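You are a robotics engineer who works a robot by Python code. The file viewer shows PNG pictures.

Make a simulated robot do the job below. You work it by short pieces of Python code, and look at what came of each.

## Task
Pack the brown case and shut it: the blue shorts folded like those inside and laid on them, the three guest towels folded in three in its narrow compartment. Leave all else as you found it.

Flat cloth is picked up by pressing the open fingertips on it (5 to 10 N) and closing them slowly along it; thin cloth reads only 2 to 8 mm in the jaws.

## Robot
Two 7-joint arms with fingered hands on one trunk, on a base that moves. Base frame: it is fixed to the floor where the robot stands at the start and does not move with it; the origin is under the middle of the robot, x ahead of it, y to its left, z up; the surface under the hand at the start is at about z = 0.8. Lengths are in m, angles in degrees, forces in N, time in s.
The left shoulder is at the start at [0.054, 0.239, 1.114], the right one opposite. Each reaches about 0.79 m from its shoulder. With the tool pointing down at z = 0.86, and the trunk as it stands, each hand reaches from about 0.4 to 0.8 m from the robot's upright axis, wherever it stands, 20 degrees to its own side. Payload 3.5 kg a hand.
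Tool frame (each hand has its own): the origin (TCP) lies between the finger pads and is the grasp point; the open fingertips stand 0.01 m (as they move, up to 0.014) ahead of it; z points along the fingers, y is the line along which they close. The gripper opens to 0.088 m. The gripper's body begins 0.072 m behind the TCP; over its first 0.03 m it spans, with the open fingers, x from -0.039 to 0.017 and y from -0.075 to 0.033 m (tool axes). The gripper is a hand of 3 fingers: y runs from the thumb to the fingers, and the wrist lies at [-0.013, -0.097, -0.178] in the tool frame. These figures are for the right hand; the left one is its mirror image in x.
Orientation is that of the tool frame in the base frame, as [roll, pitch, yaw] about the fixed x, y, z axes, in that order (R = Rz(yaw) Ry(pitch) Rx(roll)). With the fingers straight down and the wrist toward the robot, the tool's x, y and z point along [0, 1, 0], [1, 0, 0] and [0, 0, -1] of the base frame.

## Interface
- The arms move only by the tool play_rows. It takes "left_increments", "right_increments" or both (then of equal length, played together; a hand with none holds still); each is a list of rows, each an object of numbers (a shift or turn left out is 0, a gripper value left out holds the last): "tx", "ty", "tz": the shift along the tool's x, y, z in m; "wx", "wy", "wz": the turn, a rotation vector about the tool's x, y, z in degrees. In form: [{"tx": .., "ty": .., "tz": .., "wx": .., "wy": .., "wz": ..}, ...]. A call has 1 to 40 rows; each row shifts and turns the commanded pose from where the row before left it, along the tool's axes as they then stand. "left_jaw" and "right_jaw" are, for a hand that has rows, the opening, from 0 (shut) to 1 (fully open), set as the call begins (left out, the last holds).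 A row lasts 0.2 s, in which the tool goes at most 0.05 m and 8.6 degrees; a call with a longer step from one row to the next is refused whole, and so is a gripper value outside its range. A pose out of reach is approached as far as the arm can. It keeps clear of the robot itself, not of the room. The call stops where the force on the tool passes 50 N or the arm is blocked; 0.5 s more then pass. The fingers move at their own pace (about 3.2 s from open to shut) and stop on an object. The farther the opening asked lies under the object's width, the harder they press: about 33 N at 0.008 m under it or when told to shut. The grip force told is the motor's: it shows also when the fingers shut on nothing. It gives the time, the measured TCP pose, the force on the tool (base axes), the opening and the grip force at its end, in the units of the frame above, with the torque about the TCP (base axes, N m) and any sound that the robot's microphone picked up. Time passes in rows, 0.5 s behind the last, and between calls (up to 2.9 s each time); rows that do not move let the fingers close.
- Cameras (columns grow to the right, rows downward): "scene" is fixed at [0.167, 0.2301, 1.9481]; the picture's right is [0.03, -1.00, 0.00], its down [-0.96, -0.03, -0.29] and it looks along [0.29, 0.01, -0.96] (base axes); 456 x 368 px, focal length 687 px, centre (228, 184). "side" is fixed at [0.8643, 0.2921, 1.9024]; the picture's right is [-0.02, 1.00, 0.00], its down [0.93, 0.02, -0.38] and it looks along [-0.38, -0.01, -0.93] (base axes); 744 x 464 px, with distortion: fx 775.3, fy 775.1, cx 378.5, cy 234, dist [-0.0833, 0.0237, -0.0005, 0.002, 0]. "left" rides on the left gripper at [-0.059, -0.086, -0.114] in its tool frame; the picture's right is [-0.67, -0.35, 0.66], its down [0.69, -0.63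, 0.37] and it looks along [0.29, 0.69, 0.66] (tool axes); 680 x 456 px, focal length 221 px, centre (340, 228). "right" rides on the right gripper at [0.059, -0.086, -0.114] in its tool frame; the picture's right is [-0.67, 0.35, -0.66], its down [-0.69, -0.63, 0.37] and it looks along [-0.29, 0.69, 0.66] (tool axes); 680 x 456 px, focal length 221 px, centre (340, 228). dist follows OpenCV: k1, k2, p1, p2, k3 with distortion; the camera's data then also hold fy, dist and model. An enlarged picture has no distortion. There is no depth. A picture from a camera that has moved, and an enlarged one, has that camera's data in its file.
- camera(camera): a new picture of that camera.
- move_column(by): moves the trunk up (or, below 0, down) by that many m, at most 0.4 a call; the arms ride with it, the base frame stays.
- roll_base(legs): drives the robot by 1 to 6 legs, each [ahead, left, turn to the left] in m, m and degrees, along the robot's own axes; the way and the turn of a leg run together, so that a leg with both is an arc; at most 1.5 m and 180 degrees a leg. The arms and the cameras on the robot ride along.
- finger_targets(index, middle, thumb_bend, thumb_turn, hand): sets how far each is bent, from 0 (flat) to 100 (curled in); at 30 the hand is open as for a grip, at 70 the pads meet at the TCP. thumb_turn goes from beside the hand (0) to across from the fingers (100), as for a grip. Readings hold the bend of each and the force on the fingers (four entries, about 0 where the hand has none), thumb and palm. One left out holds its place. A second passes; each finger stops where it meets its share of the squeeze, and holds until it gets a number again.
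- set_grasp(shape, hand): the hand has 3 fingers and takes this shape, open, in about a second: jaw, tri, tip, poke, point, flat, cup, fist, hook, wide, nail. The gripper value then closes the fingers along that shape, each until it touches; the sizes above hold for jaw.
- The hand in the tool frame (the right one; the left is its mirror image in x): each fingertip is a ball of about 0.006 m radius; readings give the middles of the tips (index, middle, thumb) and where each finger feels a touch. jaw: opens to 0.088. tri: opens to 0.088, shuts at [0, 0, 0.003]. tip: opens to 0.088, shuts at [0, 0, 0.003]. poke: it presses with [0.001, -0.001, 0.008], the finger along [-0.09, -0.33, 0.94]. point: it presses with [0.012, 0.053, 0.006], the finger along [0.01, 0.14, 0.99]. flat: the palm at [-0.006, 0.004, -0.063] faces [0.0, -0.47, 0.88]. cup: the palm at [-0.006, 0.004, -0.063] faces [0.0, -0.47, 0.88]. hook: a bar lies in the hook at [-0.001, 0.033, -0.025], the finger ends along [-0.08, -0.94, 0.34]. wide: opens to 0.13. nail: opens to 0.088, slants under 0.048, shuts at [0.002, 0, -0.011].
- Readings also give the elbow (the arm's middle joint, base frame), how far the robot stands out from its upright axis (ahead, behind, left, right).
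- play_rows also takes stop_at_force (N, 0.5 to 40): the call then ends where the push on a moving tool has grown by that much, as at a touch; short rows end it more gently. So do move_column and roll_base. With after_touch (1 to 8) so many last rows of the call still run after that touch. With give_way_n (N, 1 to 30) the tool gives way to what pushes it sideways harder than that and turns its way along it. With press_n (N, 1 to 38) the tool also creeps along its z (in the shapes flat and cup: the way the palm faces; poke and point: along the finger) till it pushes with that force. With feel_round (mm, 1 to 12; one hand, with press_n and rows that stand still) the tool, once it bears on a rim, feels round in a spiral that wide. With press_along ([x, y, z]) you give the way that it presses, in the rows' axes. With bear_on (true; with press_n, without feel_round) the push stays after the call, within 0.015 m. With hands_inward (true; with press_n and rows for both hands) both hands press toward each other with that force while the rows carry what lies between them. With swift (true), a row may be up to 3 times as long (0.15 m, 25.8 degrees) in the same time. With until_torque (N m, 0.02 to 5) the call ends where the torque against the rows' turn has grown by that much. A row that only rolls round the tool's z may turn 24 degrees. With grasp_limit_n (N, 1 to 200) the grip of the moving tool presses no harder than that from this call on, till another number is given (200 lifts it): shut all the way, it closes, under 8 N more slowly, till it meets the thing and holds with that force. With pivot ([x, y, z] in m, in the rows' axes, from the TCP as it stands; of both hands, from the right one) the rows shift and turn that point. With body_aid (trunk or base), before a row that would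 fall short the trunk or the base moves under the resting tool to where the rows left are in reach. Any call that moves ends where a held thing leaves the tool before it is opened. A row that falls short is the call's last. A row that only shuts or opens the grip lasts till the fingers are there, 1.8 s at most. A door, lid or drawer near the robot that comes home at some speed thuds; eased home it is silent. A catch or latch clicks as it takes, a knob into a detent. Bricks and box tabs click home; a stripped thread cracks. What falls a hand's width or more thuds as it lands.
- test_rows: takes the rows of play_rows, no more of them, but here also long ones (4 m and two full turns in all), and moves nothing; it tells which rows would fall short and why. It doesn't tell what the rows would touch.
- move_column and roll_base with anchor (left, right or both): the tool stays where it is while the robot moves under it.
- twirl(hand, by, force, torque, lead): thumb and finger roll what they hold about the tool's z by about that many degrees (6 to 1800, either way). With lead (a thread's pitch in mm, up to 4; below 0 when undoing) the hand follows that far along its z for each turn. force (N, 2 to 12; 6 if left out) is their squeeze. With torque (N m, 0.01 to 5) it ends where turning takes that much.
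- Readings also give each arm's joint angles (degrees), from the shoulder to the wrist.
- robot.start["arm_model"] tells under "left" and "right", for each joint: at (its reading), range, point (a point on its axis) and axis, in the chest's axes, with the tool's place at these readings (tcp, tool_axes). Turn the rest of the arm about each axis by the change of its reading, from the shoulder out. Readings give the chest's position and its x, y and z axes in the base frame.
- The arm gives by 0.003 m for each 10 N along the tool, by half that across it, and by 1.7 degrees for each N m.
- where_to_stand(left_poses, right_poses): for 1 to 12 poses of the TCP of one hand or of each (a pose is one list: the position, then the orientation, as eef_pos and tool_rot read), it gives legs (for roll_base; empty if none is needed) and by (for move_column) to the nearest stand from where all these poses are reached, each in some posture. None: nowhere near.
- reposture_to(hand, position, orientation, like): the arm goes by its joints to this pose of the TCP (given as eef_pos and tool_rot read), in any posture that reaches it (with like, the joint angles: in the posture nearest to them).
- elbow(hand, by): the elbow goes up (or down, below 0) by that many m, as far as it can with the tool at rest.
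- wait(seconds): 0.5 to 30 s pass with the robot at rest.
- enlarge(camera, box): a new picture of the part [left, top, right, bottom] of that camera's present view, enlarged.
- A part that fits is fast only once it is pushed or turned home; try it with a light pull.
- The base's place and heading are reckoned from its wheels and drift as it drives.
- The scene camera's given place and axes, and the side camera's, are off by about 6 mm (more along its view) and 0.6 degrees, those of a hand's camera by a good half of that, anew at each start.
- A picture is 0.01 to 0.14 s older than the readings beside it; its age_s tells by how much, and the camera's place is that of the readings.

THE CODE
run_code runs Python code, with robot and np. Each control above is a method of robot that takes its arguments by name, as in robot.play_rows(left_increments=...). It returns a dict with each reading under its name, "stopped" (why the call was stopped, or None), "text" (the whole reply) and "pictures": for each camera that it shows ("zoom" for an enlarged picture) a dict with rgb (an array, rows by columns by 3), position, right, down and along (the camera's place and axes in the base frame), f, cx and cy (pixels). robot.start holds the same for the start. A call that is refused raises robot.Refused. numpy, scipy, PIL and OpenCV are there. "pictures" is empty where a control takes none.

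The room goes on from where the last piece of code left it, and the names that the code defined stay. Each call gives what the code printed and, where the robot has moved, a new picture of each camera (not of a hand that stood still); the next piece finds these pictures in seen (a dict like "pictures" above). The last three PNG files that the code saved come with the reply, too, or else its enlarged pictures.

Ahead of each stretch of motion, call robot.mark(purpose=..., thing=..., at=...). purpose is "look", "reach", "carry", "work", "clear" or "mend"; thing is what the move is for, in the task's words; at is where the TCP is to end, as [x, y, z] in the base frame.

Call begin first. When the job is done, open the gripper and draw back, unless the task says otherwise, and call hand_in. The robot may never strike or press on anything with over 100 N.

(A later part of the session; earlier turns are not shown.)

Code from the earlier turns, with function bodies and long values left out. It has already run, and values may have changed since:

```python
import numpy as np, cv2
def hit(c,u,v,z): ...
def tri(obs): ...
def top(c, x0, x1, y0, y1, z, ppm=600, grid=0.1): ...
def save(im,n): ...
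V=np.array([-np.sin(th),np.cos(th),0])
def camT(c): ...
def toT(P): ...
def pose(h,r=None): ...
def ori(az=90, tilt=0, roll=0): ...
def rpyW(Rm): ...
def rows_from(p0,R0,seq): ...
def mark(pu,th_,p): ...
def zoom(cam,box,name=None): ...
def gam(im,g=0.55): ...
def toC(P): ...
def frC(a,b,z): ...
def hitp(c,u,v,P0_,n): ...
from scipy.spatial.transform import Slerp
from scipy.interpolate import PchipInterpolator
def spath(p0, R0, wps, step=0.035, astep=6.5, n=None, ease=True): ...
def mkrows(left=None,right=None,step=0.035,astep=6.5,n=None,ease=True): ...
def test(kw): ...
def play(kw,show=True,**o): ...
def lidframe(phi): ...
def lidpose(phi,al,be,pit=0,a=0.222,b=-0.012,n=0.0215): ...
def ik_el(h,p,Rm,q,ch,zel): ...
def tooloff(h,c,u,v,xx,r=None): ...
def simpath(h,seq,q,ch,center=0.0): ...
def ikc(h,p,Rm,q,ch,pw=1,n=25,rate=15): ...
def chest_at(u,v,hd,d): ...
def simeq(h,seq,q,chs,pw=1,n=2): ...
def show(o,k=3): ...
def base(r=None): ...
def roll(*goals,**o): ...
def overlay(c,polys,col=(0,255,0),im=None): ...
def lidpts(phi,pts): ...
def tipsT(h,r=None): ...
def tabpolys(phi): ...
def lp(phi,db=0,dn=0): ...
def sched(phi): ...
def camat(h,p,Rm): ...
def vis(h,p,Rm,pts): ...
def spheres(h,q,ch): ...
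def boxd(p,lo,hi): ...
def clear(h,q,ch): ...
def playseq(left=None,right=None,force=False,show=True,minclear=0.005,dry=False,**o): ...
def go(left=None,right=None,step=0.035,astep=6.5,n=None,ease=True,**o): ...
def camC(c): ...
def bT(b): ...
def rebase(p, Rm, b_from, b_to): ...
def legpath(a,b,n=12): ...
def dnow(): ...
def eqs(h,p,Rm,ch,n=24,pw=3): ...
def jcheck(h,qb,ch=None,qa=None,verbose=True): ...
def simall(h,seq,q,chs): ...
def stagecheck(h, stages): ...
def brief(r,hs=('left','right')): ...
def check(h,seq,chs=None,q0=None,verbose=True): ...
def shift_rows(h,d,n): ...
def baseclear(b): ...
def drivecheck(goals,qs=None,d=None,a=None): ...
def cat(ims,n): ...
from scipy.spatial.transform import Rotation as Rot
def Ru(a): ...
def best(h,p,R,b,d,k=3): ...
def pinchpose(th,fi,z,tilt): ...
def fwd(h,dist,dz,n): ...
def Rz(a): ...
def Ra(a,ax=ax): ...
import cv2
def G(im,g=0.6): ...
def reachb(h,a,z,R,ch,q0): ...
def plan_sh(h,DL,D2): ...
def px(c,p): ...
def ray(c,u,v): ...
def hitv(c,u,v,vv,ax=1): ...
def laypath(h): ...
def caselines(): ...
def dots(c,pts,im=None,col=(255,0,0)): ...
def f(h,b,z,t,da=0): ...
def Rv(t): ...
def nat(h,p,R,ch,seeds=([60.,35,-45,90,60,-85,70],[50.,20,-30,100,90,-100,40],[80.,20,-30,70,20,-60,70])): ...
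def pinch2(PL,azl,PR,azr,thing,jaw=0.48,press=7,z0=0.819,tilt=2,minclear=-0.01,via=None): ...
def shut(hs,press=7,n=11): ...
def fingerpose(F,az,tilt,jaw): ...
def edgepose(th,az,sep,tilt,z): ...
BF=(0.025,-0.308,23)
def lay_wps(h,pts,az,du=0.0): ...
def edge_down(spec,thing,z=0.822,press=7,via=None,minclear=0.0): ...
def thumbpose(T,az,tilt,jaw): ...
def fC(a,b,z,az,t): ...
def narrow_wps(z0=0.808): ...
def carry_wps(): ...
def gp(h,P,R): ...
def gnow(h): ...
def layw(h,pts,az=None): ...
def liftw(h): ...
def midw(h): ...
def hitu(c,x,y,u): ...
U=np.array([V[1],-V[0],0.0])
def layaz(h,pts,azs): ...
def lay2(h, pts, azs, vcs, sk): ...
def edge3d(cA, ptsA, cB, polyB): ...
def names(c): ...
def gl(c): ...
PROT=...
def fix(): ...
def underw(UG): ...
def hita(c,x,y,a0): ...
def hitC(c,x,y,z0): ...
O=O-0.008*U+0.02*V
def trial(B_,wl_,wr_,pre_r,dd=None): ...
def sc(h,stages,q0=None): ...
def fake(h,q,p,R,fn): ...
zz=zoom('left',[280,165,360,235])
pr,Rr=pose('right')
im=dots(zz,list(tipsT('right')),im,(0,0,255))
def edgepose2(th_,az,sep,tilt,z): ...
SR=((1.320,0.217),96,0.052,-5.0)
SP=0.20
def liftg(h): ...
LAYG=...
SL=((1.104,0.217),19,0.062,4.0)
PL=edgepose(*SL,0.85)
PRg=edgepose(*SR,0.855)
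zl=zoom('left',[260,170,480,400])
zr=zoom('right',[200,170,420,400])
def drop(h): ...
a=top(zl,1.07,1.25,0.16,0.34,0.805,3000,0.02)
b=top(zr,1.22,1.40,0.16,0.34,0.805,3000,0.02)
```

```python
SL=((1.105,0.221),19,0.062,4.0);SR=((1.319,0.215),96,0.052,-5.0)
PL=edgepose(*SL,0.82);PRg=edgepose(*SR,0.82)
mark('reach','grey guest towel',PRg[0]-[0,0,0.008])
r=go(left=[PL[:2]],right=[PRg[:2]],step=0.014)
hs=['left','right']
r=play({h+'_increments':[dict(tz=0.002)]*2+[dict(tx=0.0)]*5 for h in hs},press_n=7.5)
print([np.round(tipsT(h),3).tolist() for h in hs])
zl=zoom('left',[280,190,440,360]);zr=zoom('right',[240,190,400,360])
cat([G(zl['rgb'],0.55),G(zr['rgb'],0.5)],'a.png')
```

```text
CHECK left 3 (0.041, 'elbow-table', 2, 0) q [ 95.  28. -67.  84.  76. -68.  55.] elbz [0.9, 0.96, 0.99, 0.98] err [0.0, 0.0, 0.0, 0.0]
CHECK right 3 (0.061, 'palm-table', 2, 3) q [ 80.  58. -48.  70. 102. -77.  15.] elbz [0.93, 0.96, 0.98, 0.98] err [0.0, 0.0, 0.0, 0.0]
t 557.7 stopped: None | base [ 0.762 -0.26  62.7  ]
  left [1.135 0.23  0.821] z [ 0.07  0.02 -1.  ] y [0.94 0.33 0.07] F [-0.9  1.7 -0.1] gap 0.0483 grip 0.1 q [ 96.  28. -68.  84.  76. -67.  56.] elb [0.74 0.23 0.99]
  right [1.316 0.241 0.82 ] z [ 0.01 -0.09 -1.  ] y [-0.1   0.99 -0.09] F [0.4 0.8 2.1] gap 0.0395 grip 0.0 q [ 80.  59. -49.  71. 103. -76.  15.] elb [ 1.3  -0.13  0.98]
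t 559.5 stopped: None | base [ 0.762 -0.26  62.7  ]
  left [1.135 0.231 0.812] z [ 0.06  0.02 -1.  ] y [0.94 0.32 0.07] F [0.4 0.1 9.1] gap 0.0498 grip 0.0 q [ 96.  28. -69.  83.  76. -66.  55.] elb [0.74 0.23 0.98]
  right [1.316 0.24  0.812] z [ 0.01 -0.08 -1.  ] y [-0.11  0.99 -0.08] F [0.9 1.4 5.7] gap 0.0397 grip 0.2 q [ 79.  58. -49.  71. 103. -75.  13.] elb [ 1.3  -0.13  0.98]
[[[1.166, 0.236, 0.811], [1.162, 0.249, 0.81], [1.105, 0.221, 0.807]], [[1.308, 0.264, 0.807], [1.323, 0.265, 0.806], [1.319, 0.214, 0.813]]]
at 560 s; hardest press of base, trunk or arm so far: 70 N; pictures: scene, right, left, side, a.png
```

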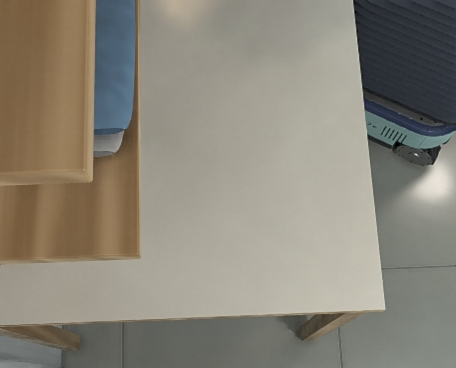

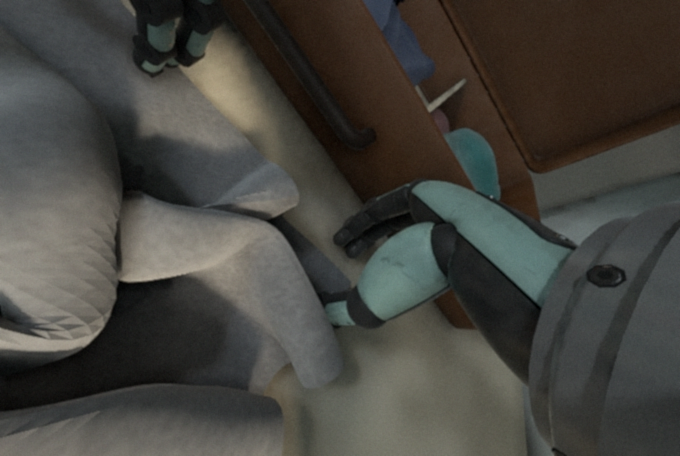

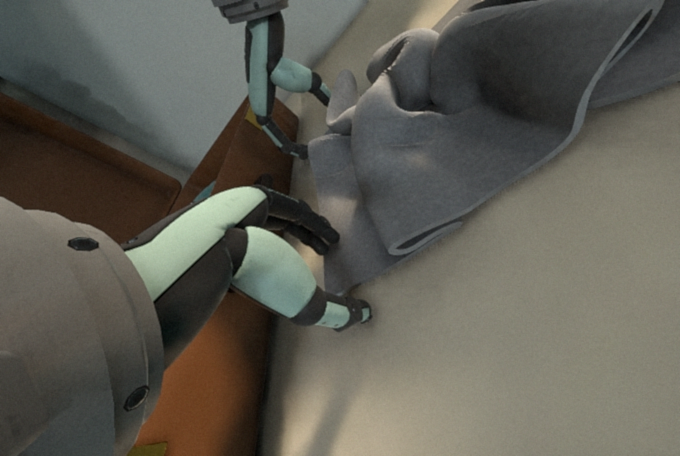

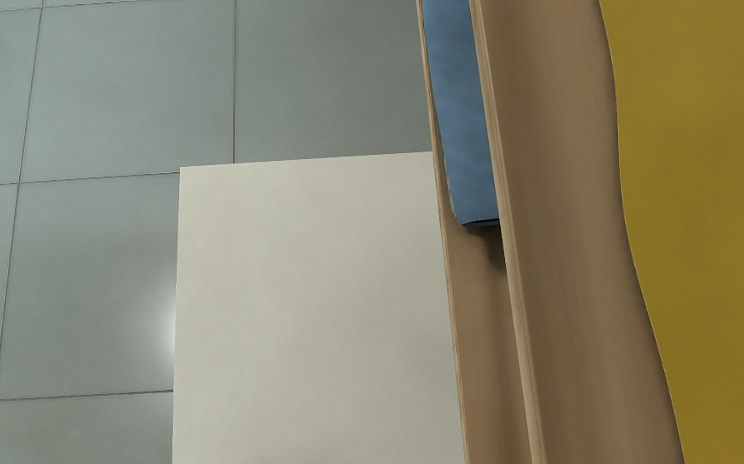

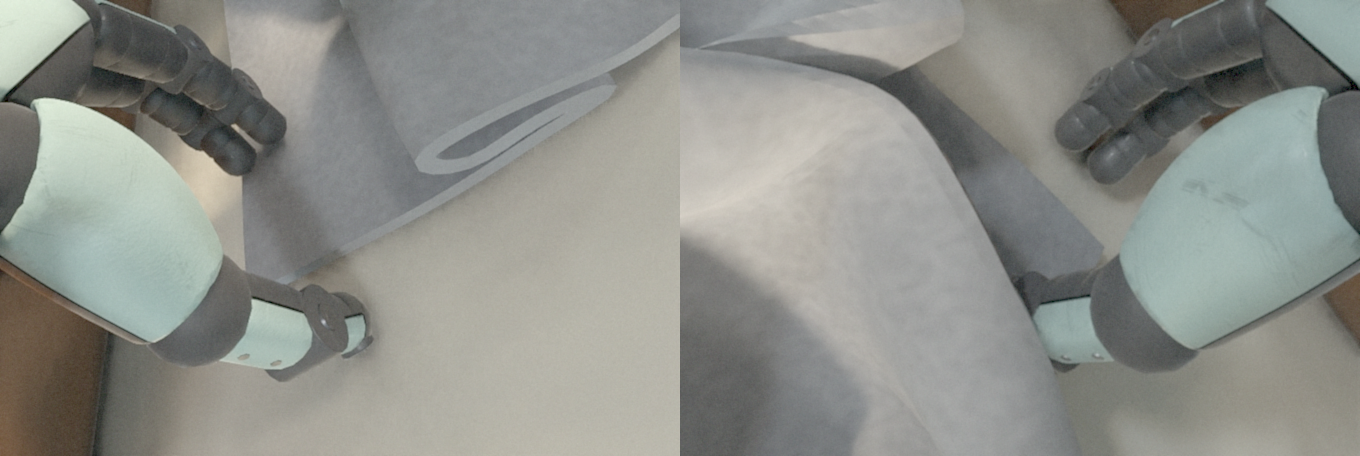

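```python
mark('reach','grey guest towel',pose('right')[0])
rl=[dict(ty=0.0008,tz=0.0002,wx=-0.3)]*8+[dict(tx=0.0)]*9
rr=[dict(wx=-0.9)]*2+[dict(ty=-0.0005)]*6+[dict(tx=0.0)]*9
r=play({'left_increments':rl,'right_increments':rr},press_n=7.5,left_jaw=0.0,right_jaw=0.0)
print([np.round(tipsT(h),3).tolist() for h in hs],r['left_bend'],r['right_bend'])
zl=zoom('left',[280,200,420,330]);zr=zoom('right',[260,200,400,330])
cat([G(zl['rgb'],0.55),G(zr['rgb'],0.5)],'a.png')
```

```text
t 563.1 stopped: None | base [ 0.762 -0.26  62.7  ]
  left [1.141 0.232 0.811] z [ 0.11  0.03 -0.99] y [0.94 0.32 0.11] F [-1.5  2.8  7.5] gap 0.0 grip 25.0 q [ 94.  28. -68.  83.  72. -64.  55.] elb [0.74 0.23 0.98]
  right [1.316 0.236 0.812] z [ 0.01 -0.05 -1.  ] y [-0.11  0.99 -0.05] F [ 1.1 -0.4  7.9] gap 0.0 grip 25.0 q [ 78.  59. -48.  73. 102. -73.  13.] elb [ 1.31 -0.14  0.98]
[[[1.137, 0.227, 0.81], [1.132, 0.238, 0.809], [1.123, 0.225, 0.806]], [[1.311, 0.234, 0.81], [1.327, 0.235, 0.809], [1.317, 0.223, 0.811]]] [73.0, 74.0, 55.0, 100.0] [71.0, 72.0, 63.0, 100.0]
at 563 s; hardest press of base, trunk or arm so far: 70 N; pictures: scene, right, left, side, a.png
```

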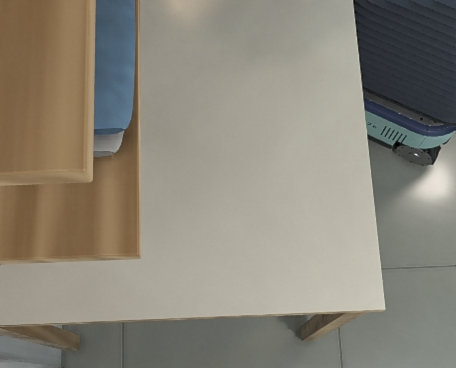

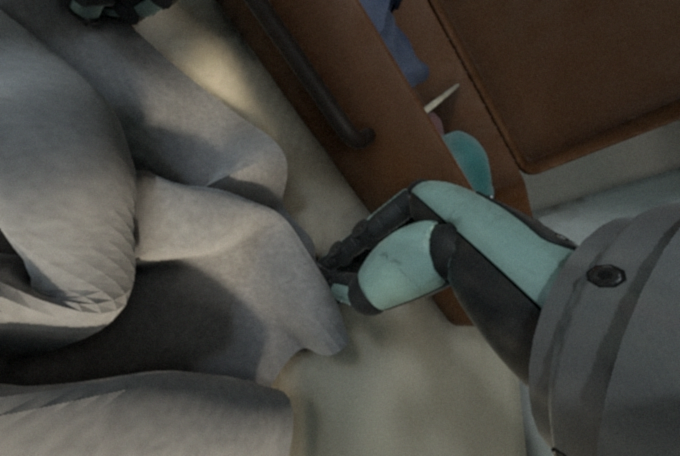

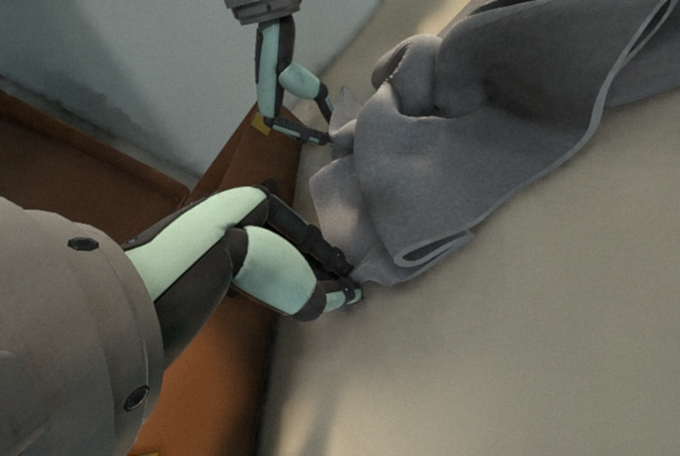

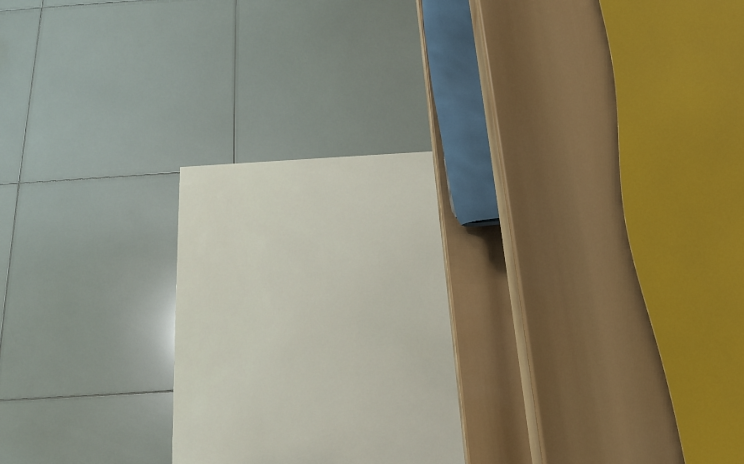

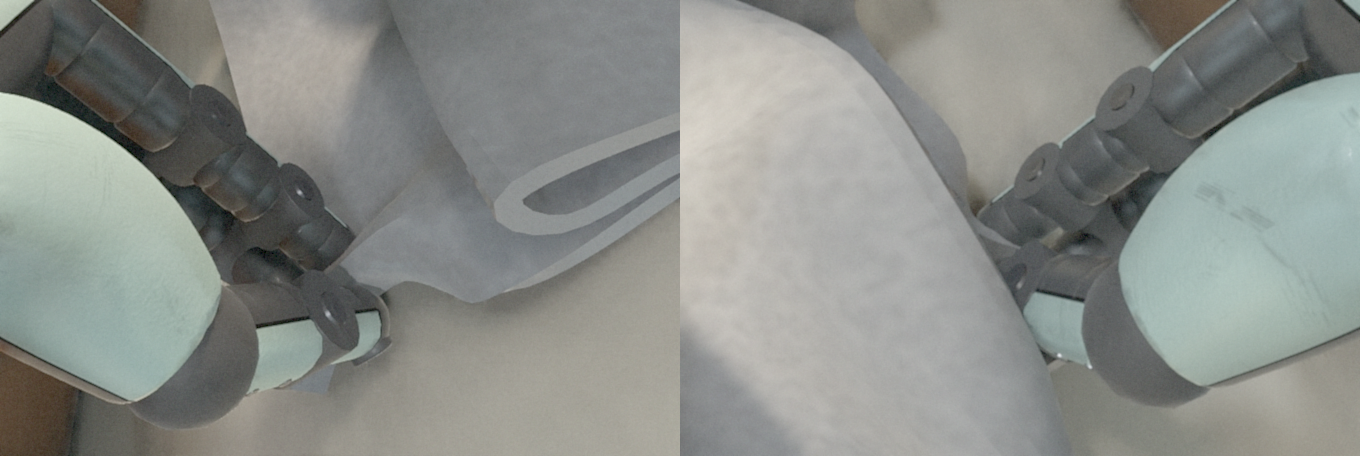

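```python
pl,Rl=pose('left');pr,Rr=pose('right')
mark('carry','grey guest towel',pr+[0,0,0.045])
r=go(left=[(pl+[0,0,0.045],Rl)],right=[(pr+[0,0.002,0.045],Rr)],step=0.012)
print(r['left_fingertips'],r['right_fingertips'])
zl=zoom('left',[280,215,420,345]);zr=zoom('right',[260,215,400,345])
cat([G(zl['rgb'],0.55),G(zr['rgb'],0.5)],'a.png')
```

```text
CHECK left 5 (0.043, 'elbow-table', 1, 0) q [ 97.  29. -64.  84.  78. -69.  54.] elbz [0.92, 0.97, 1.0, 0.99] err [0.0, 0.0, 0.0, 0.0]
CHECK right 5 (0.059, 'palm-table', 0, 3) q [ 82.  59. -45.  72. 104. -80.  16.] elbz [0.95, 0.97, 1.0, 0.99] err [0.0, 0.0, 0.0, 0.0]
t 564.6 stopped: None | base [ 0.762 -0.26  62.7  ]
  left [1.141 0.233 0.853] z [ 0.11  0.03 -0.99] y [0.94 0.32 0.11] F [ 2.4  1.1 -0.9] gap 0.0 grip 25.5 q [ 98.  29. -66.  84.  78. -68.  56.] elb [0.74 0.23 1.  ]
  right [1.317 0.239 0.854] z [ 0.01 -0.05 -1.  ] y [-0.11  0.99 -0.05] F [-0.8  0.2 -1.9] gap 0.0 grip 25.2 q [ 82.  61. -47.  73. 105. -78.  16.] elb [ 1.31 -0.13  1.  ]
[[-0.0042, -0.0037, 0.0012], [0.0082, -0.0066, 0.0017], [-0.0013, -0.0197, 0.0028]] [[0.0056, -0.0002, 0.0033], [-0.0106, -0.0022, 0.0032], [0.0008, -0.0123, 0.0026]]
at 565 s; hardest press of base, trunk or arm so far: 70 N; pictures: scene, right, left, side, a.png
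```

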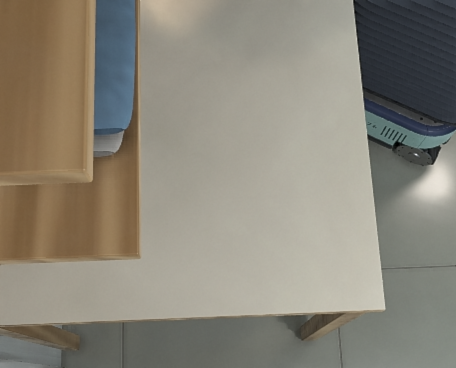

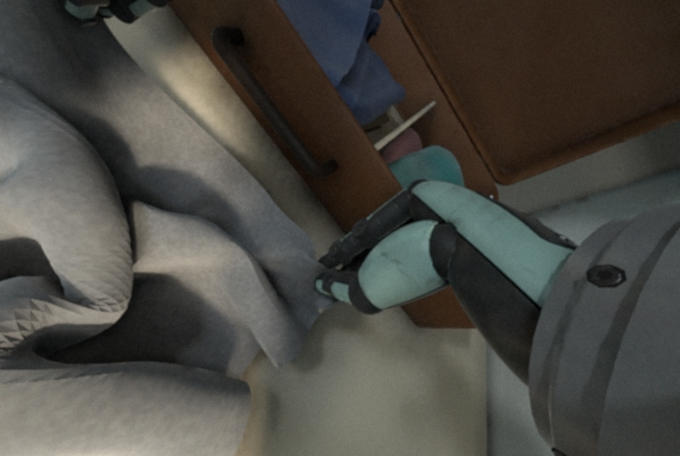

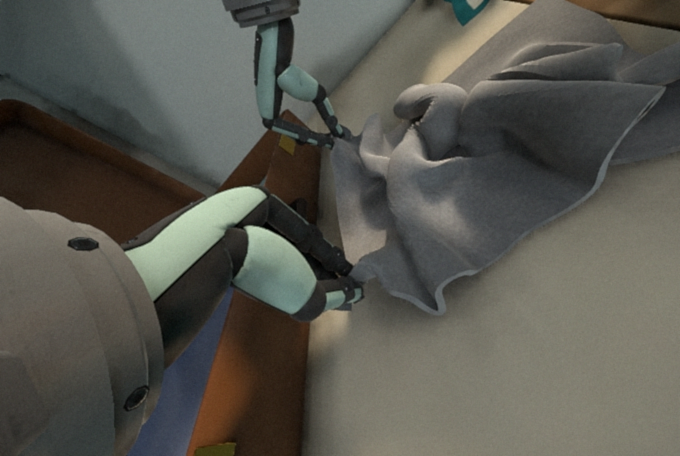

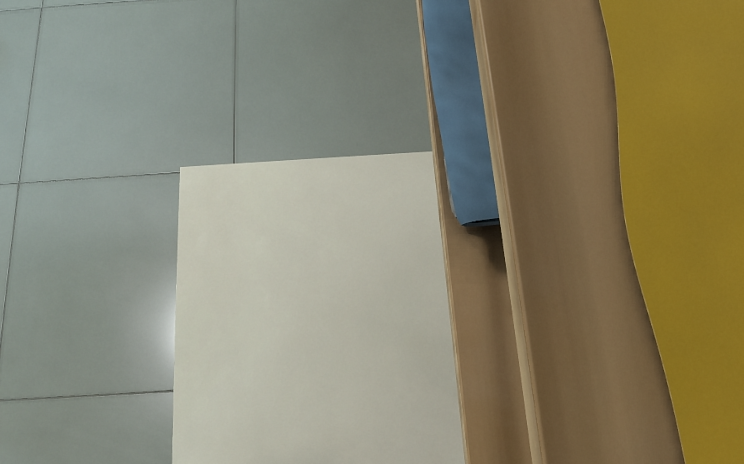

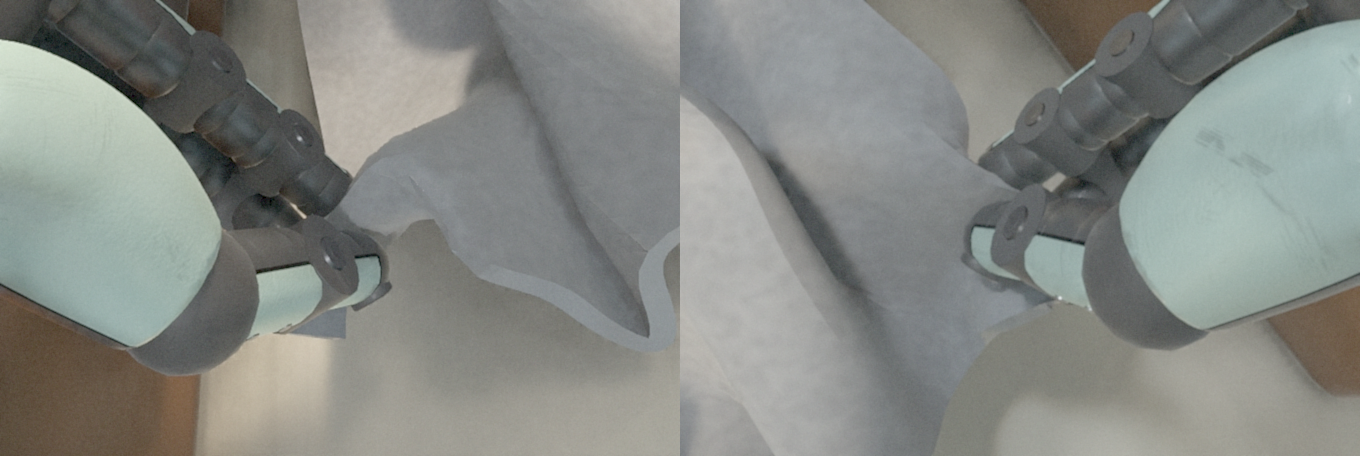

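```python
gL=np.array([0.002,-0.012,0.002]);gR=np.array([-0.001,-0.007,0.003]);PROT['gL']=gL.copy();PROT['gR']=gR.copy()
print(gnow('left'),gnow('right'))
SP=0.196
def liftg(h):
    s=-1 if h=='left' else 1
    out=[]
    for u_,v_,z_,t_,azl,azr,rot in [(1.215,0.21,0.93,6,22,97,0),(1.17,0.18,1.05,22,27,98,-4),(1.08,0.165,1.17,42,32,100,-10),(0.985,0.17,1.25,55,36,102,-16)]:
        e=Rz(rot)@np.array([1.,0,0])
        out.append(gp(h,np.array([u_,v_,z_])+s*SP/2*e,Rz(rot)@Ru(t_)@ori((azl if h=='left' else azr)-rot,0)))
    return out
wl,wr=liftg('left'),liftg('right')
for h,w_ in (('left',wl),('right',wr)):
    sc(h,[('rows',w_),('ride',BF)]);print(rebase(*w_[-1],BF,base())[0])
mark('carry','grey guest towel',wr[-1][0])
r=go(left=wl,right=wr,step=0.03)
print(gnow('left'),gnow('right'),np.linalg.norm(gnow('left')-gnow('right')))
```

```text
[1.129 0.231 0.849] [1.319 0.232 0.851]
[17, 25] CHECK left 25 (0.082, 'elbow-shelf', 13, 2) q [ 136.   67.  -52.  125.   95. -114.   83.] elbz [1.2, 1.21, 1.22, 1.21] err [0.0, 0.0, 0.0, 0.0]
      [[131.0, 64.0, -46.0, 125.0, 95.0, -119.0, 84.0], [136.0, 67.0, -52.0, 125.0, 95.0, -114.0, 83.0], [139.0, 69.0, -57.0, 125.0, 94.0, -110.0, 83.0], [136.0, 67.0, -52.0, 125.0, 95.0, -114.0, 83.0]]
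[ 0.424 -0.044  1.258]
[17, 25] CHECK right 25 (0.112, 'palm-table', 0, 1) q [113.  71. -33. 123.  83. -85.  61.] elbz [1.12, 1.14, 1.14, 1.14] err [0.0, 0.0, 0.0, 0.0]
      [[110.0, 67.0, -28.0, 123.0, 83.0, -90.0, 60.0], [113.0, 71.0, -34.0, 123.0, 83.0, -84.0, 61.0], [114.0, 72.0, -34.0, 123.0, 83.0, -84.0, 61.0], [113.0, 71.0, -33.0, 123.0, 83.0, -85.0, 61.0]]
[ 0.525 -0.196  1.256]
CHECK left 20 (0.081, 'elbow-shelf', 14, 2) q [ 137.   70.  -52.  126.   96. -113.   83.] elbz [1.2, 1.21, 1.22, 1.21] err [0.0, 0.0, 0.0, 0.0]
CHECK right 20 (0.109, 'palm-table', 0, 1) q [115.  70. -34. 124.  83. -87.  64.] elbz [1.13, 1.14, 1.14, 1.14] err [0.0, 0.0, 0.0, 0.0]
t 569.9 stopped: None | base [ 0.762 -0.26  62.7  ]
  left [0.898 0.196 1.257] z [ 0.22  0.79 -0.57] y [0.71 0.27 0.65] F [ 2.3  0.3 -1.2] gap 0.0 grip 25.3 q [ 141.   70.  -57.  126.   96. -110.   84.] elb [0.55 0.19 1.22]
  right [1.074 0.145 1.256] z [ 0.23  0.79 -0.58] y [-0.31  0.62  0.72] F [0.9 1.3 1.7] gap 0.0 grip 24.3 q [116.  71. -34. 124.  84. -87.  64.] elb [ 1.3  -0.16  1.15]
[0.889 0.196 1.249] [1.078 0.143 1.25 ] 0.19562772880498047
at 570 s; hardest press of base, trunk or arm so far: 70 N; pictures: scene, right, left, side
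```

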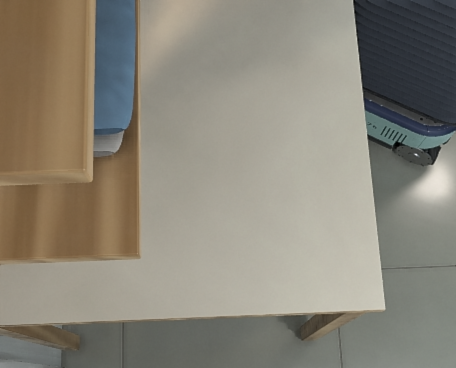

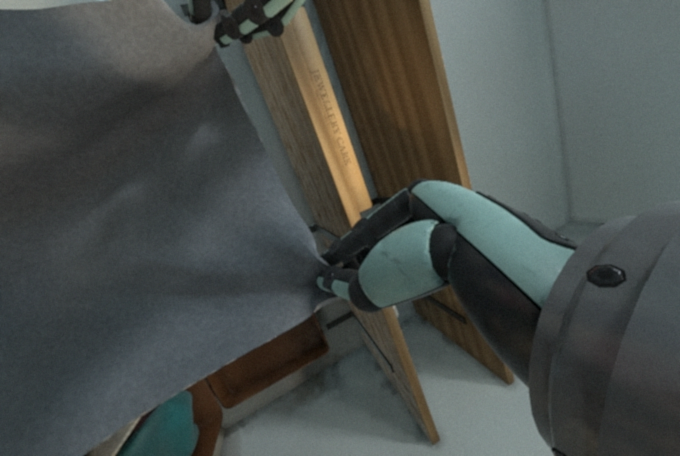

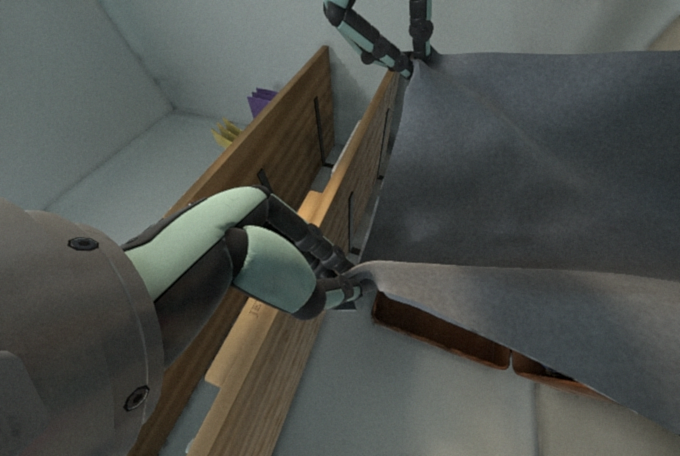

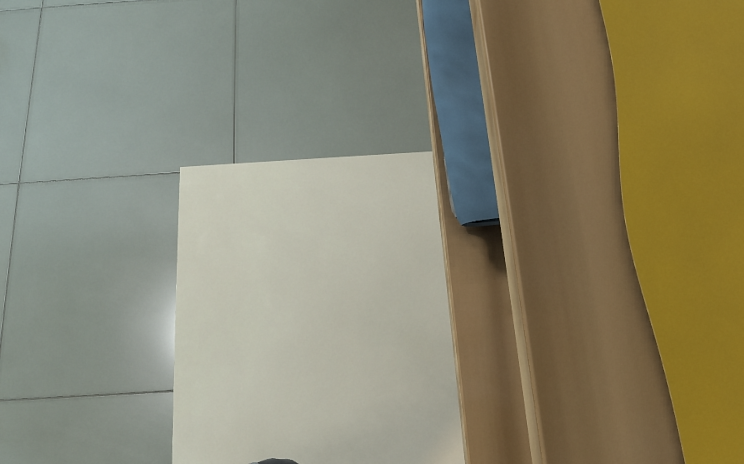

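```python
O_FIX=O+0.008*U-0.02*V   # frame in which the fixed cameras were used
BF3=(0.028,-0.326,23)
drivecheck([BF3])
mark('carry','grey guest towel',rebase(*pose('right'),BF3,base())[0])
r=roll(BF3)
```

```text
DRIVE {'left': (0.096, 'elbow-shelf', array([ 0.73, -0.28, 60.72])), 'right': (0.208, 'upper-side', array([ 0.73, -0.28, 60.72]))} column 0.071 legs 0.068
t 574.2 stopped: None | base [ 0.04  -0.321 22.1  ]
  left [ 0.438 -0.063  1.256] z [ 0.68  0.45 -0.58] y [ 0.72 -0.26  0.65] F [ 1.4  0.6 -1.3] gap 0.0 grip 25.2 q [ 141.   70.  -57.  126.   96. -110.   84.] elb [0.17 0.16 1.22]
  right [ 0.538 -0.215  1.255] z [ 0.68  0.45 -0.58] y [0.16 0.67 0.72] F [ 0.4 -0.6  2. ] gap 0.0 grip 24.7 q [115.  71. -34. 124.  84. -87.  63.] elb [ 0.51 -0.59  1.15]
at 574 s; hardest press of base, trunk or arm so far: 70 N; pictures: scene, right, left, side
```

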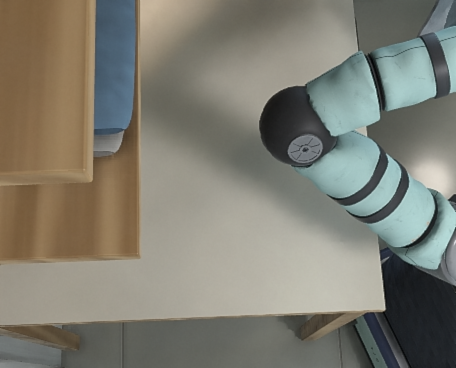

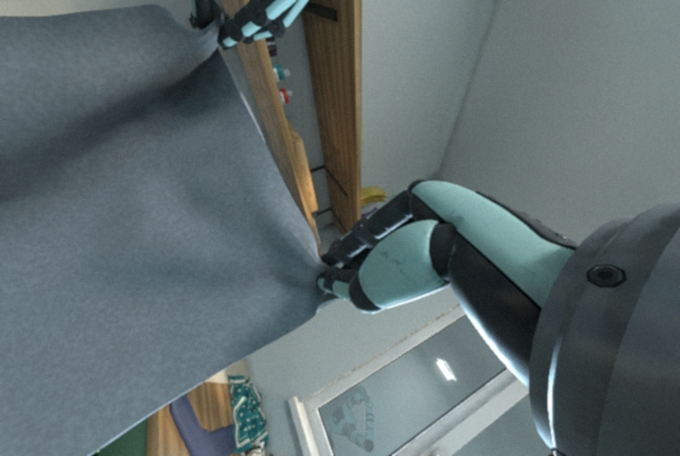

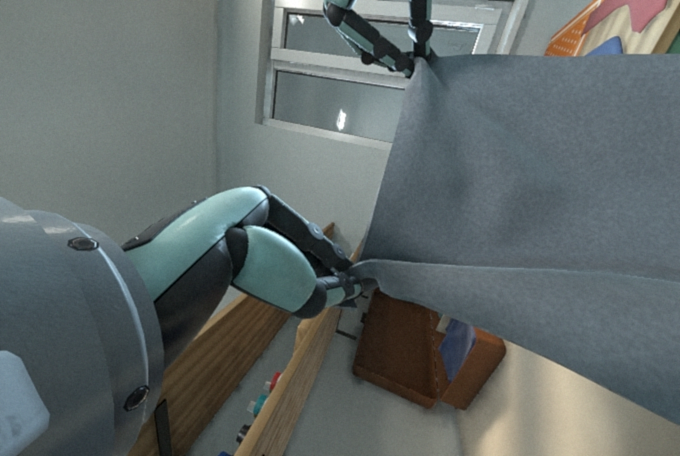

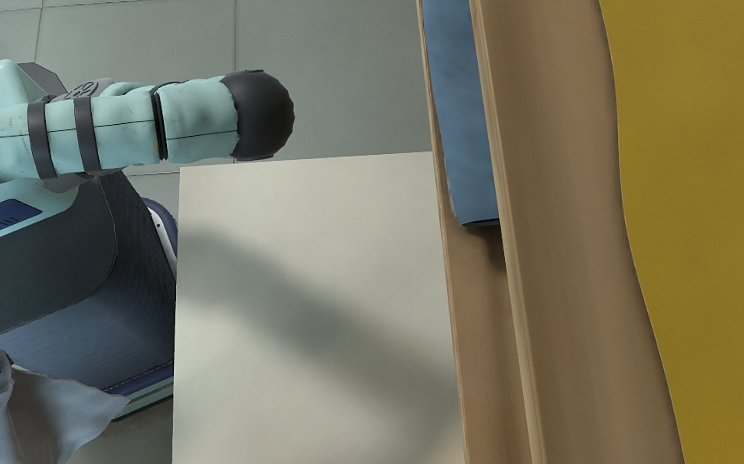

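```python
O_now=O.copy();el_new=toT(r['left_elbow'])
O=O_FIX.copy()
cs=camT(seen['scene']);cd=camT(seen['side']);el_old=toT(r['left_elbow'])
print('now  seen',tri([(cs,297,124),(cd,254,114)]),'odo(old frame)',el_old,'odo(new frame)',el_new)
print('t439 seen',tri([(cs,286,123),(cd,270,159)]),'odo [0.18,0.19,1.17]')
im=dots(cs,[el_old]);im2=dots(cd,[el_old,pose('left')[0],gnow('left')])
z1=zoom('scene',[245,70,355,180]);z2=zoom('side',[195,55,325,175])
cat([dots(z1,[el_old]),dots(z2,[el_old])],'a.png')
print(base())
cl=camT(seen['left']);cr=camT(seen['right'])
```

```text
now  seen (array([0.167, 0.183, 1.225]), array([0.002, 0.002])) odo(old frame) [0.157 0.176 1.223] odo(new frame) [0.165 0.156 1.223]
t439 seen (array([0.191, 0.191, 1.171]), array([0.001, 0.001])) odo [0.18,0.19,1.17]
(np.float64(0.031504564195433786), np.float64(-0.30069877358389047), np.float64(22.1))
at 577 s; hardest press of base, trunk or arm so far: 70 N; pictures: a.png
```

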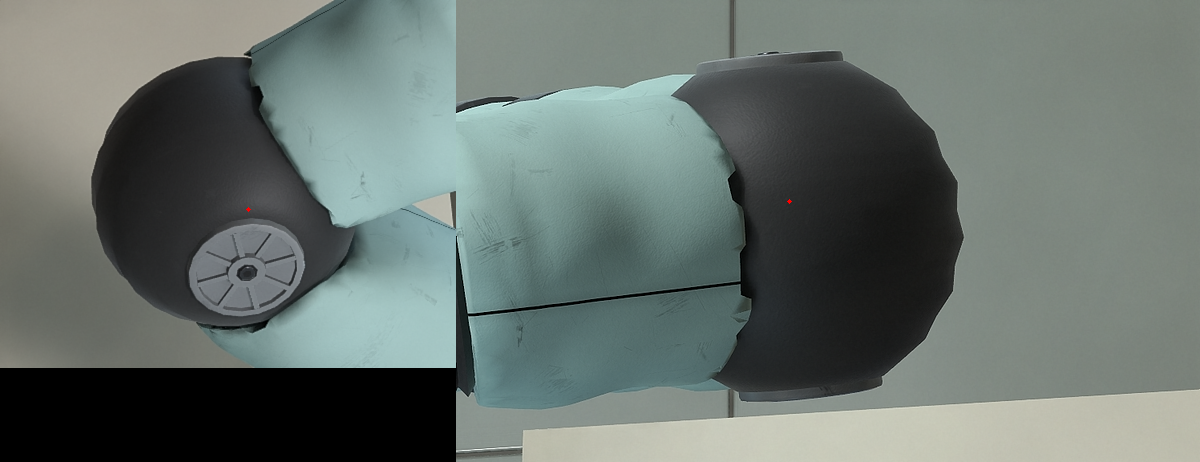

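```python
PROT['O']=O.copy();O_CASE=O_now.copy()
z=zoom('side',[0,330,180,464]);save(G(z['rgb'],0.7),'a.png')
a_,b_=gnow('left'),gnow('right');e=(a_-b_)/np.linalg.norm(a_-b_);n_=np.array([e[1],-e[0],0])
for zz_ in (0.85,0.87,0.89):
    P_=hit(cd,129,399,zz_);print(zz_,P_,'along from right grip',round((P_-b_)@e,3),'ahead',round((P_-b_)@n_,3))
print(np.linalg.norm(a_-b_))
```

```text
0.85 [ 0.377 -0.046  0.85 ] along from right grip 0.215 ahead -0.042
0.87 [ 0.381 -0.04   0.87 ] along from right grip 0.218 ahead -0.036
0.89 [ 0.385 -0.033  0.89 ] along from right grip 0.221 ahead -0.029
0.1951271157865017
at 577 s; hardest press of base, trunk or arm so far: 70 N; pictures: a.png
```

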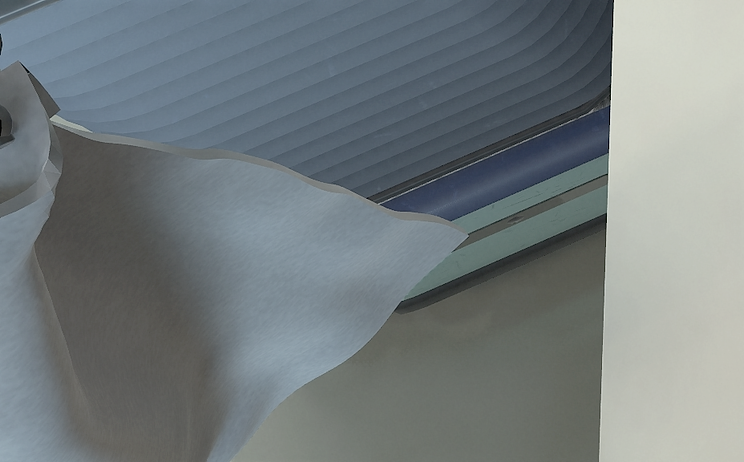

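```python
SP=0.197;VR=0.008
def layg(h,pts,azs):
    return [gp(h,(u_+(du if h=='right' else 0),VR+(SP if h=='left' else 0),z_),Rv(t_)@ori(a_,0)) for (u_,z_,t_,du),a_ in zip(pts,azs)]
def midg(h):
    s=1 if h=='left' else -1
    a=np.radians(106);c=np.array([0.55,-0.02,1.248])
    return gp(h,c+s*SP/2*np.array([np.cos(a),np.sin(a),0]),Rz(16)@Rv(61)@ori(-38 if h=='left' else 42,0))
TOP=[(0.575,1.225,67,0)]
L1=[(0.53,1.196,63,0),(0.48,1.172,57,0),(0.43,1.135,50,0),(0.36,1.068,40,0)]
L2=[(0.295,0.998,25,0),(0.25,0.935,10,0),(0.285,0.91,-5,0),(0.335,0.882,-20,0),(0.375,0.845,-30,0)]
AZL=[-38]*10;AZR=[52,53,55,57,61,65,65,60,50,42]
wl=[midg('left')]+layg('left',TOP+L1+L2,AZL);wr=[midg('right')]+layg('right',TOP+L1+L2,AZR)
sc('left',[('rows',wl[:2]),('rows',wl[2:6]),('rows',wl[6:])]);sc('right',[('rows',wr[:2]),('rows',wr[2:6]),('rows',wr[6:])])
sr=spath(*pose('right'),wr,n=40);sl=spath(*pose('left'),wl,n=40)
print(robot.test_rows(left_increments=rows_from(*pose('left'),sl),right_increments=rows_from(*pose('right'),sr))['text'][:400])
sl=spath(*pose('left'),wl[:2],n=12);sr=spath(*pose('right'),wr[:2],n=12)
print([round(float(np.linalg.norm(a[0]+a[1]@gL-b[0]-b[1]@gR)),3) for a,b in zip(sl,sr)])
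```

```text
[10, 19, 32] CHECK left 32 (0.054, 'wrist-shelf', 9, 3) q [-64. 141.  68.  76. 162. -87. -17.] elbz [1.0, 1.02, 1.11, 1.11] err [0.0, 0.0, 0.002, 0.002]
      [[70.0, 75.0, -43.0, 86.0, 145.0, -115.0, 12.0], [76.0, 78.0, -52.0, 87.0, 146.0, -109.0, 8.0], [-64.0, 141.0, 68.0, 76.0, 162.0, -87.0, -17.0], [-64.0, 141.0, 68.0, 76.0, 162.0, -87.0, -17.0]]
[8, 17, 32] CHECK right 32 (0.077, 'palm-table', 31, 0) q [102.  22. -68.  93. 102. -87. 105.] elbz [1.0, 1.02, 0.93, 1.01] err [0.029, 0.0, 0.0, 0.0]
      [[101.0, 21.0, -67.0, 93.0, 101.0, -88.0, 105.0], [104.0, 22.0, -71.0, 93.0, 102.0, -84.0, 104.0], [88.0, 12.0, -50.0, 92.0, 97.0, -110.0, 108.0], [102.0, 22.0, -68.0, 93.0, 102.0, -87.0, 105.0]]
right hand would fall short: row 26 (row 26: the arm would meet the robot's body; short by 0.031 m and 5.0 degrees; another posture of the arm reaches the last pose; with body_aid the robot looks for a place from which the rows are in reach)
left fingertips at the last pose, as now bent (base frame): [[0.669, 0.186, 0.844], [0.673, 0.199, 0.842], [0.66, 0.196, 0.849]]
right fingertips at the last 
[0.193, 0.191, 0.189, 0.187, 0.184, 0.182, 0.182, 0.184, 0.187, 0.19, 0.194, 0.197]
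at 577 s; hardest press of base, trunk or arm so far: 70 N; pictures: scene, side
```

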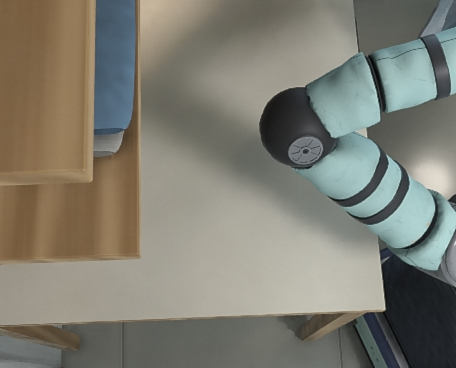

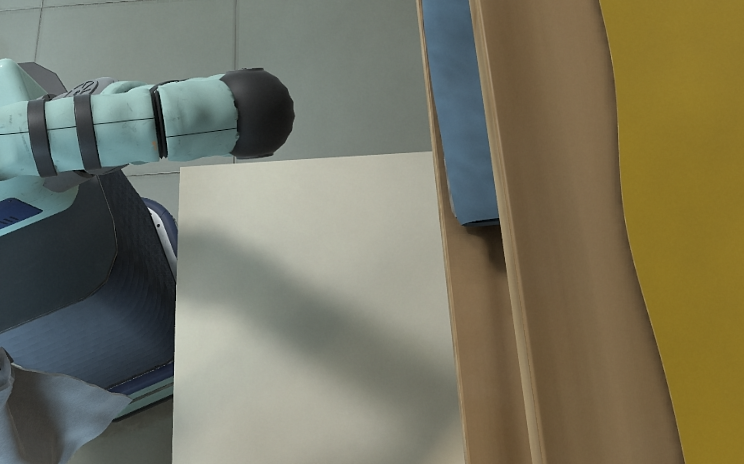

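```python
def pairpath(wl_,wr_,step=0.025,astep=6.0):
    st={'left':pose('left'),'right':pose('right')};Wp={'left':[st['left']]+list(wl_),'right':[st['right']]+list(wr_)}
    d=[max(max(np.linalg.norm(Wp[h][i+1][0]-Wp[h][i][0])/step,np.degrees(Rot.from_matrix(Wp[h][i+1][1]@Wp[h][i][1].T).magnitude())/astep) for h in Wp) for i in range(len(wl_))]
    tt=np.concatenate([[0],np.cumsum(d)]);N=int(np.ceil(tt[-1]*1.15))
    x=np.arange(1,N+1)/N;x=np.clip((x-0.35*np.sin(2*np.pi*x)/(2*np.pi))*tt[-1],0,tt[-1]);out={}
    for h in Wp:
        f=PchipInterpolator(tt,np.array([w[0] for w in Wp[h]]));sl_=Slerp(tt,Rot.from_matrix(np.array([w[1] for w in Wp[h]])))
        out[h]=list(zip(f(x),sl_(x).as_matrix()))
    sp=[float(np.linalg.norm(a[0]+a[1]@gL-b[0]-b[1]@gR)) for a,b in zip(out['left'],out['right'])]
    print('N',N,'spacing',round(min(sp),3),round(max(sp),3));return out
pp=pairpath(wl[:2],wr[:2],0.028)
mark('carry','grey guest towel',wr[1][0])
r=playseq(**pp)
pp=pairpath(wl[2:6],wr[2:6],0.022)
mark('work','grey guest towel',wr[5][0])
r=playseq(**pp)
print(gnow('left'),gnow('right'))
```

```text
N 12 spacing 0.195 0.197
CHECK left 12 (0.054, 'wrist-shelf', 11, 3) q [ 87.  70. -19.  77. 125. -47. -47.] elbz [1.01, 1.01, 1.07, 1.05] err [0.0, 0.0, 0.0, 0.0]
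CHECK right 12 (0.263, 'elbow-table', 11, 0) q [ 128.   24.  -59.   82.   52. -104.   58.] elbz [1.02, 1.11, 1.17, 1.15] err [0.0, 0.0, 0.0, 0.0]
t 580.1 stopped: None | base [ 0.032 -0.301 22.1  ]
  left [0.574 0.197 1.234] z [ 0.92  0.   -0.38] y [ 0.3  -0.61  0.73] F [0.4 1.5 0.3] gap 0.0 grip 25.1 q [ 89.  74. -25.  79. 129. -42. -49.] elb [0.16 0.24 1.06]
  right [0.572 0.014 1.229] z [ 0.92 -0.   -0.39] y [0.24 0.79 0.57] F [0.6 1.4 2.7] gap 0.0 grip 25.1 q [ 131.   27.  -62.   84.   55. -103.   61.] elb [ 0.47 -0.33  1.17]
N 14 spacing 0.197 0.198
CHECK left 14 (0.054, 'elbow-table', 13, 1) q [ 22.  80.  38. 112. 135. -73. -20.] elbz [0.95, 0.95, 1.02, 0.97] err [0.0, 0.0, 0.0, 0.0]
CHECK right 14 (0.194, 'elbow-table', 13, 0) q [ 139.   15.  -67.  100.  100. -128.  106.] elbz [0.95, 1.22, 1.15, 1.18] err [0.014, 0.0, 0.0, 0.0]
t 583.7 stopped: None | base [ 0.032 -0.301 22.1  ]
  left [0.364 0.197 1.076] z [ 0.64  0.   -0.77] y [ 0.61 -0.62  0.5 ] F [ 1.7 -1.7 -1.5] gap 0.0 grip 25.2 q [ 12.  86.  42. 111. 140. -65. -26.] elb [-0.04  0.25  1.01]
  right [0.36  0.014 1.072] z [ 0.65  0.   -0.76] y [0.37 0.87 0.31] F [1.6 0.4 1.1] gap 0.0 grip 24.8 q [ 136.   14.  -64.  101.  101. -134.  108.] elb [ 0.43 -0.28  1.17]
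[0.359 0.206 1.069] [0.36  0.007 1.068]
at 584 s; hardest press of base, trunk or arm so far: 70 N; pictures: scene, right, left, side
```

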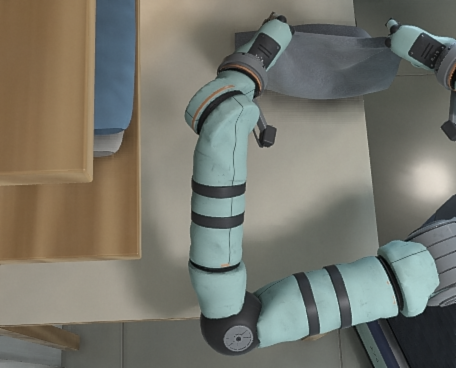

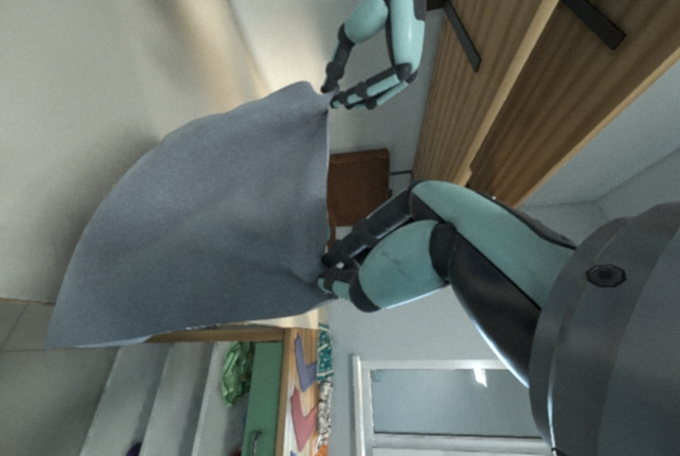

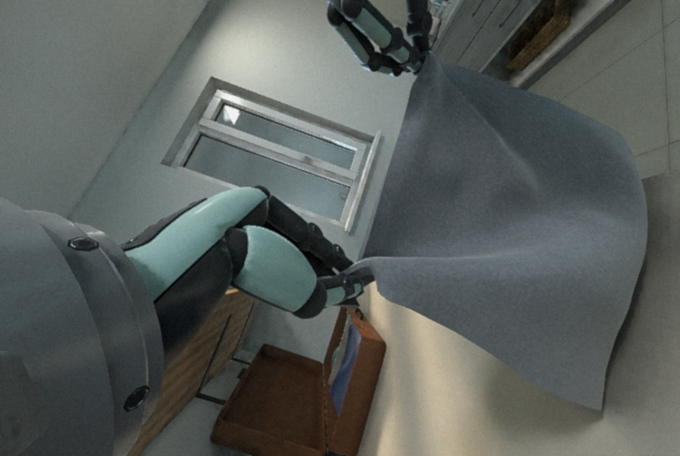

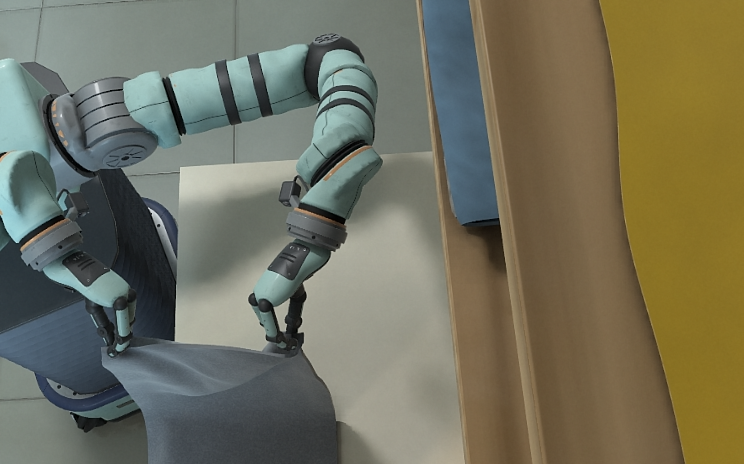

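```python
cs=camT(seen['scene']);cd=camT(seen['side']);cl=camT(seen['left'])
z=zoom('scene',[215,0,415,110]);
print(hit(cs,235,32,0.803),hit(cs,235,45,0.803),hit(cs,320,23,0.803),hit(cs,357,28,0.803),'side far edge',hit(cd,337,422,0.805),hit(cd,338,462,0.805), 'L',hit(cl,602,410,0.805))
a=top(z,0.3,0.62,-0.1,0.3,0.803,1200,0.05)
cat([G(z['rgb'],0.7),G(a,0.7)],'a.png')
```

```text
[0.524 0.234 0.803] [0.497 0.235 0.803] [0.536 0.074 0.803] [0.522 0.005 0.803] side far edge [0.415 0.235 0.805] [0.469 0.235 0.805] L [0.414 0.242 0.805]
at 584 s; hardest press of base, trunk or arm so far: 70 N; pictures: a.png
```

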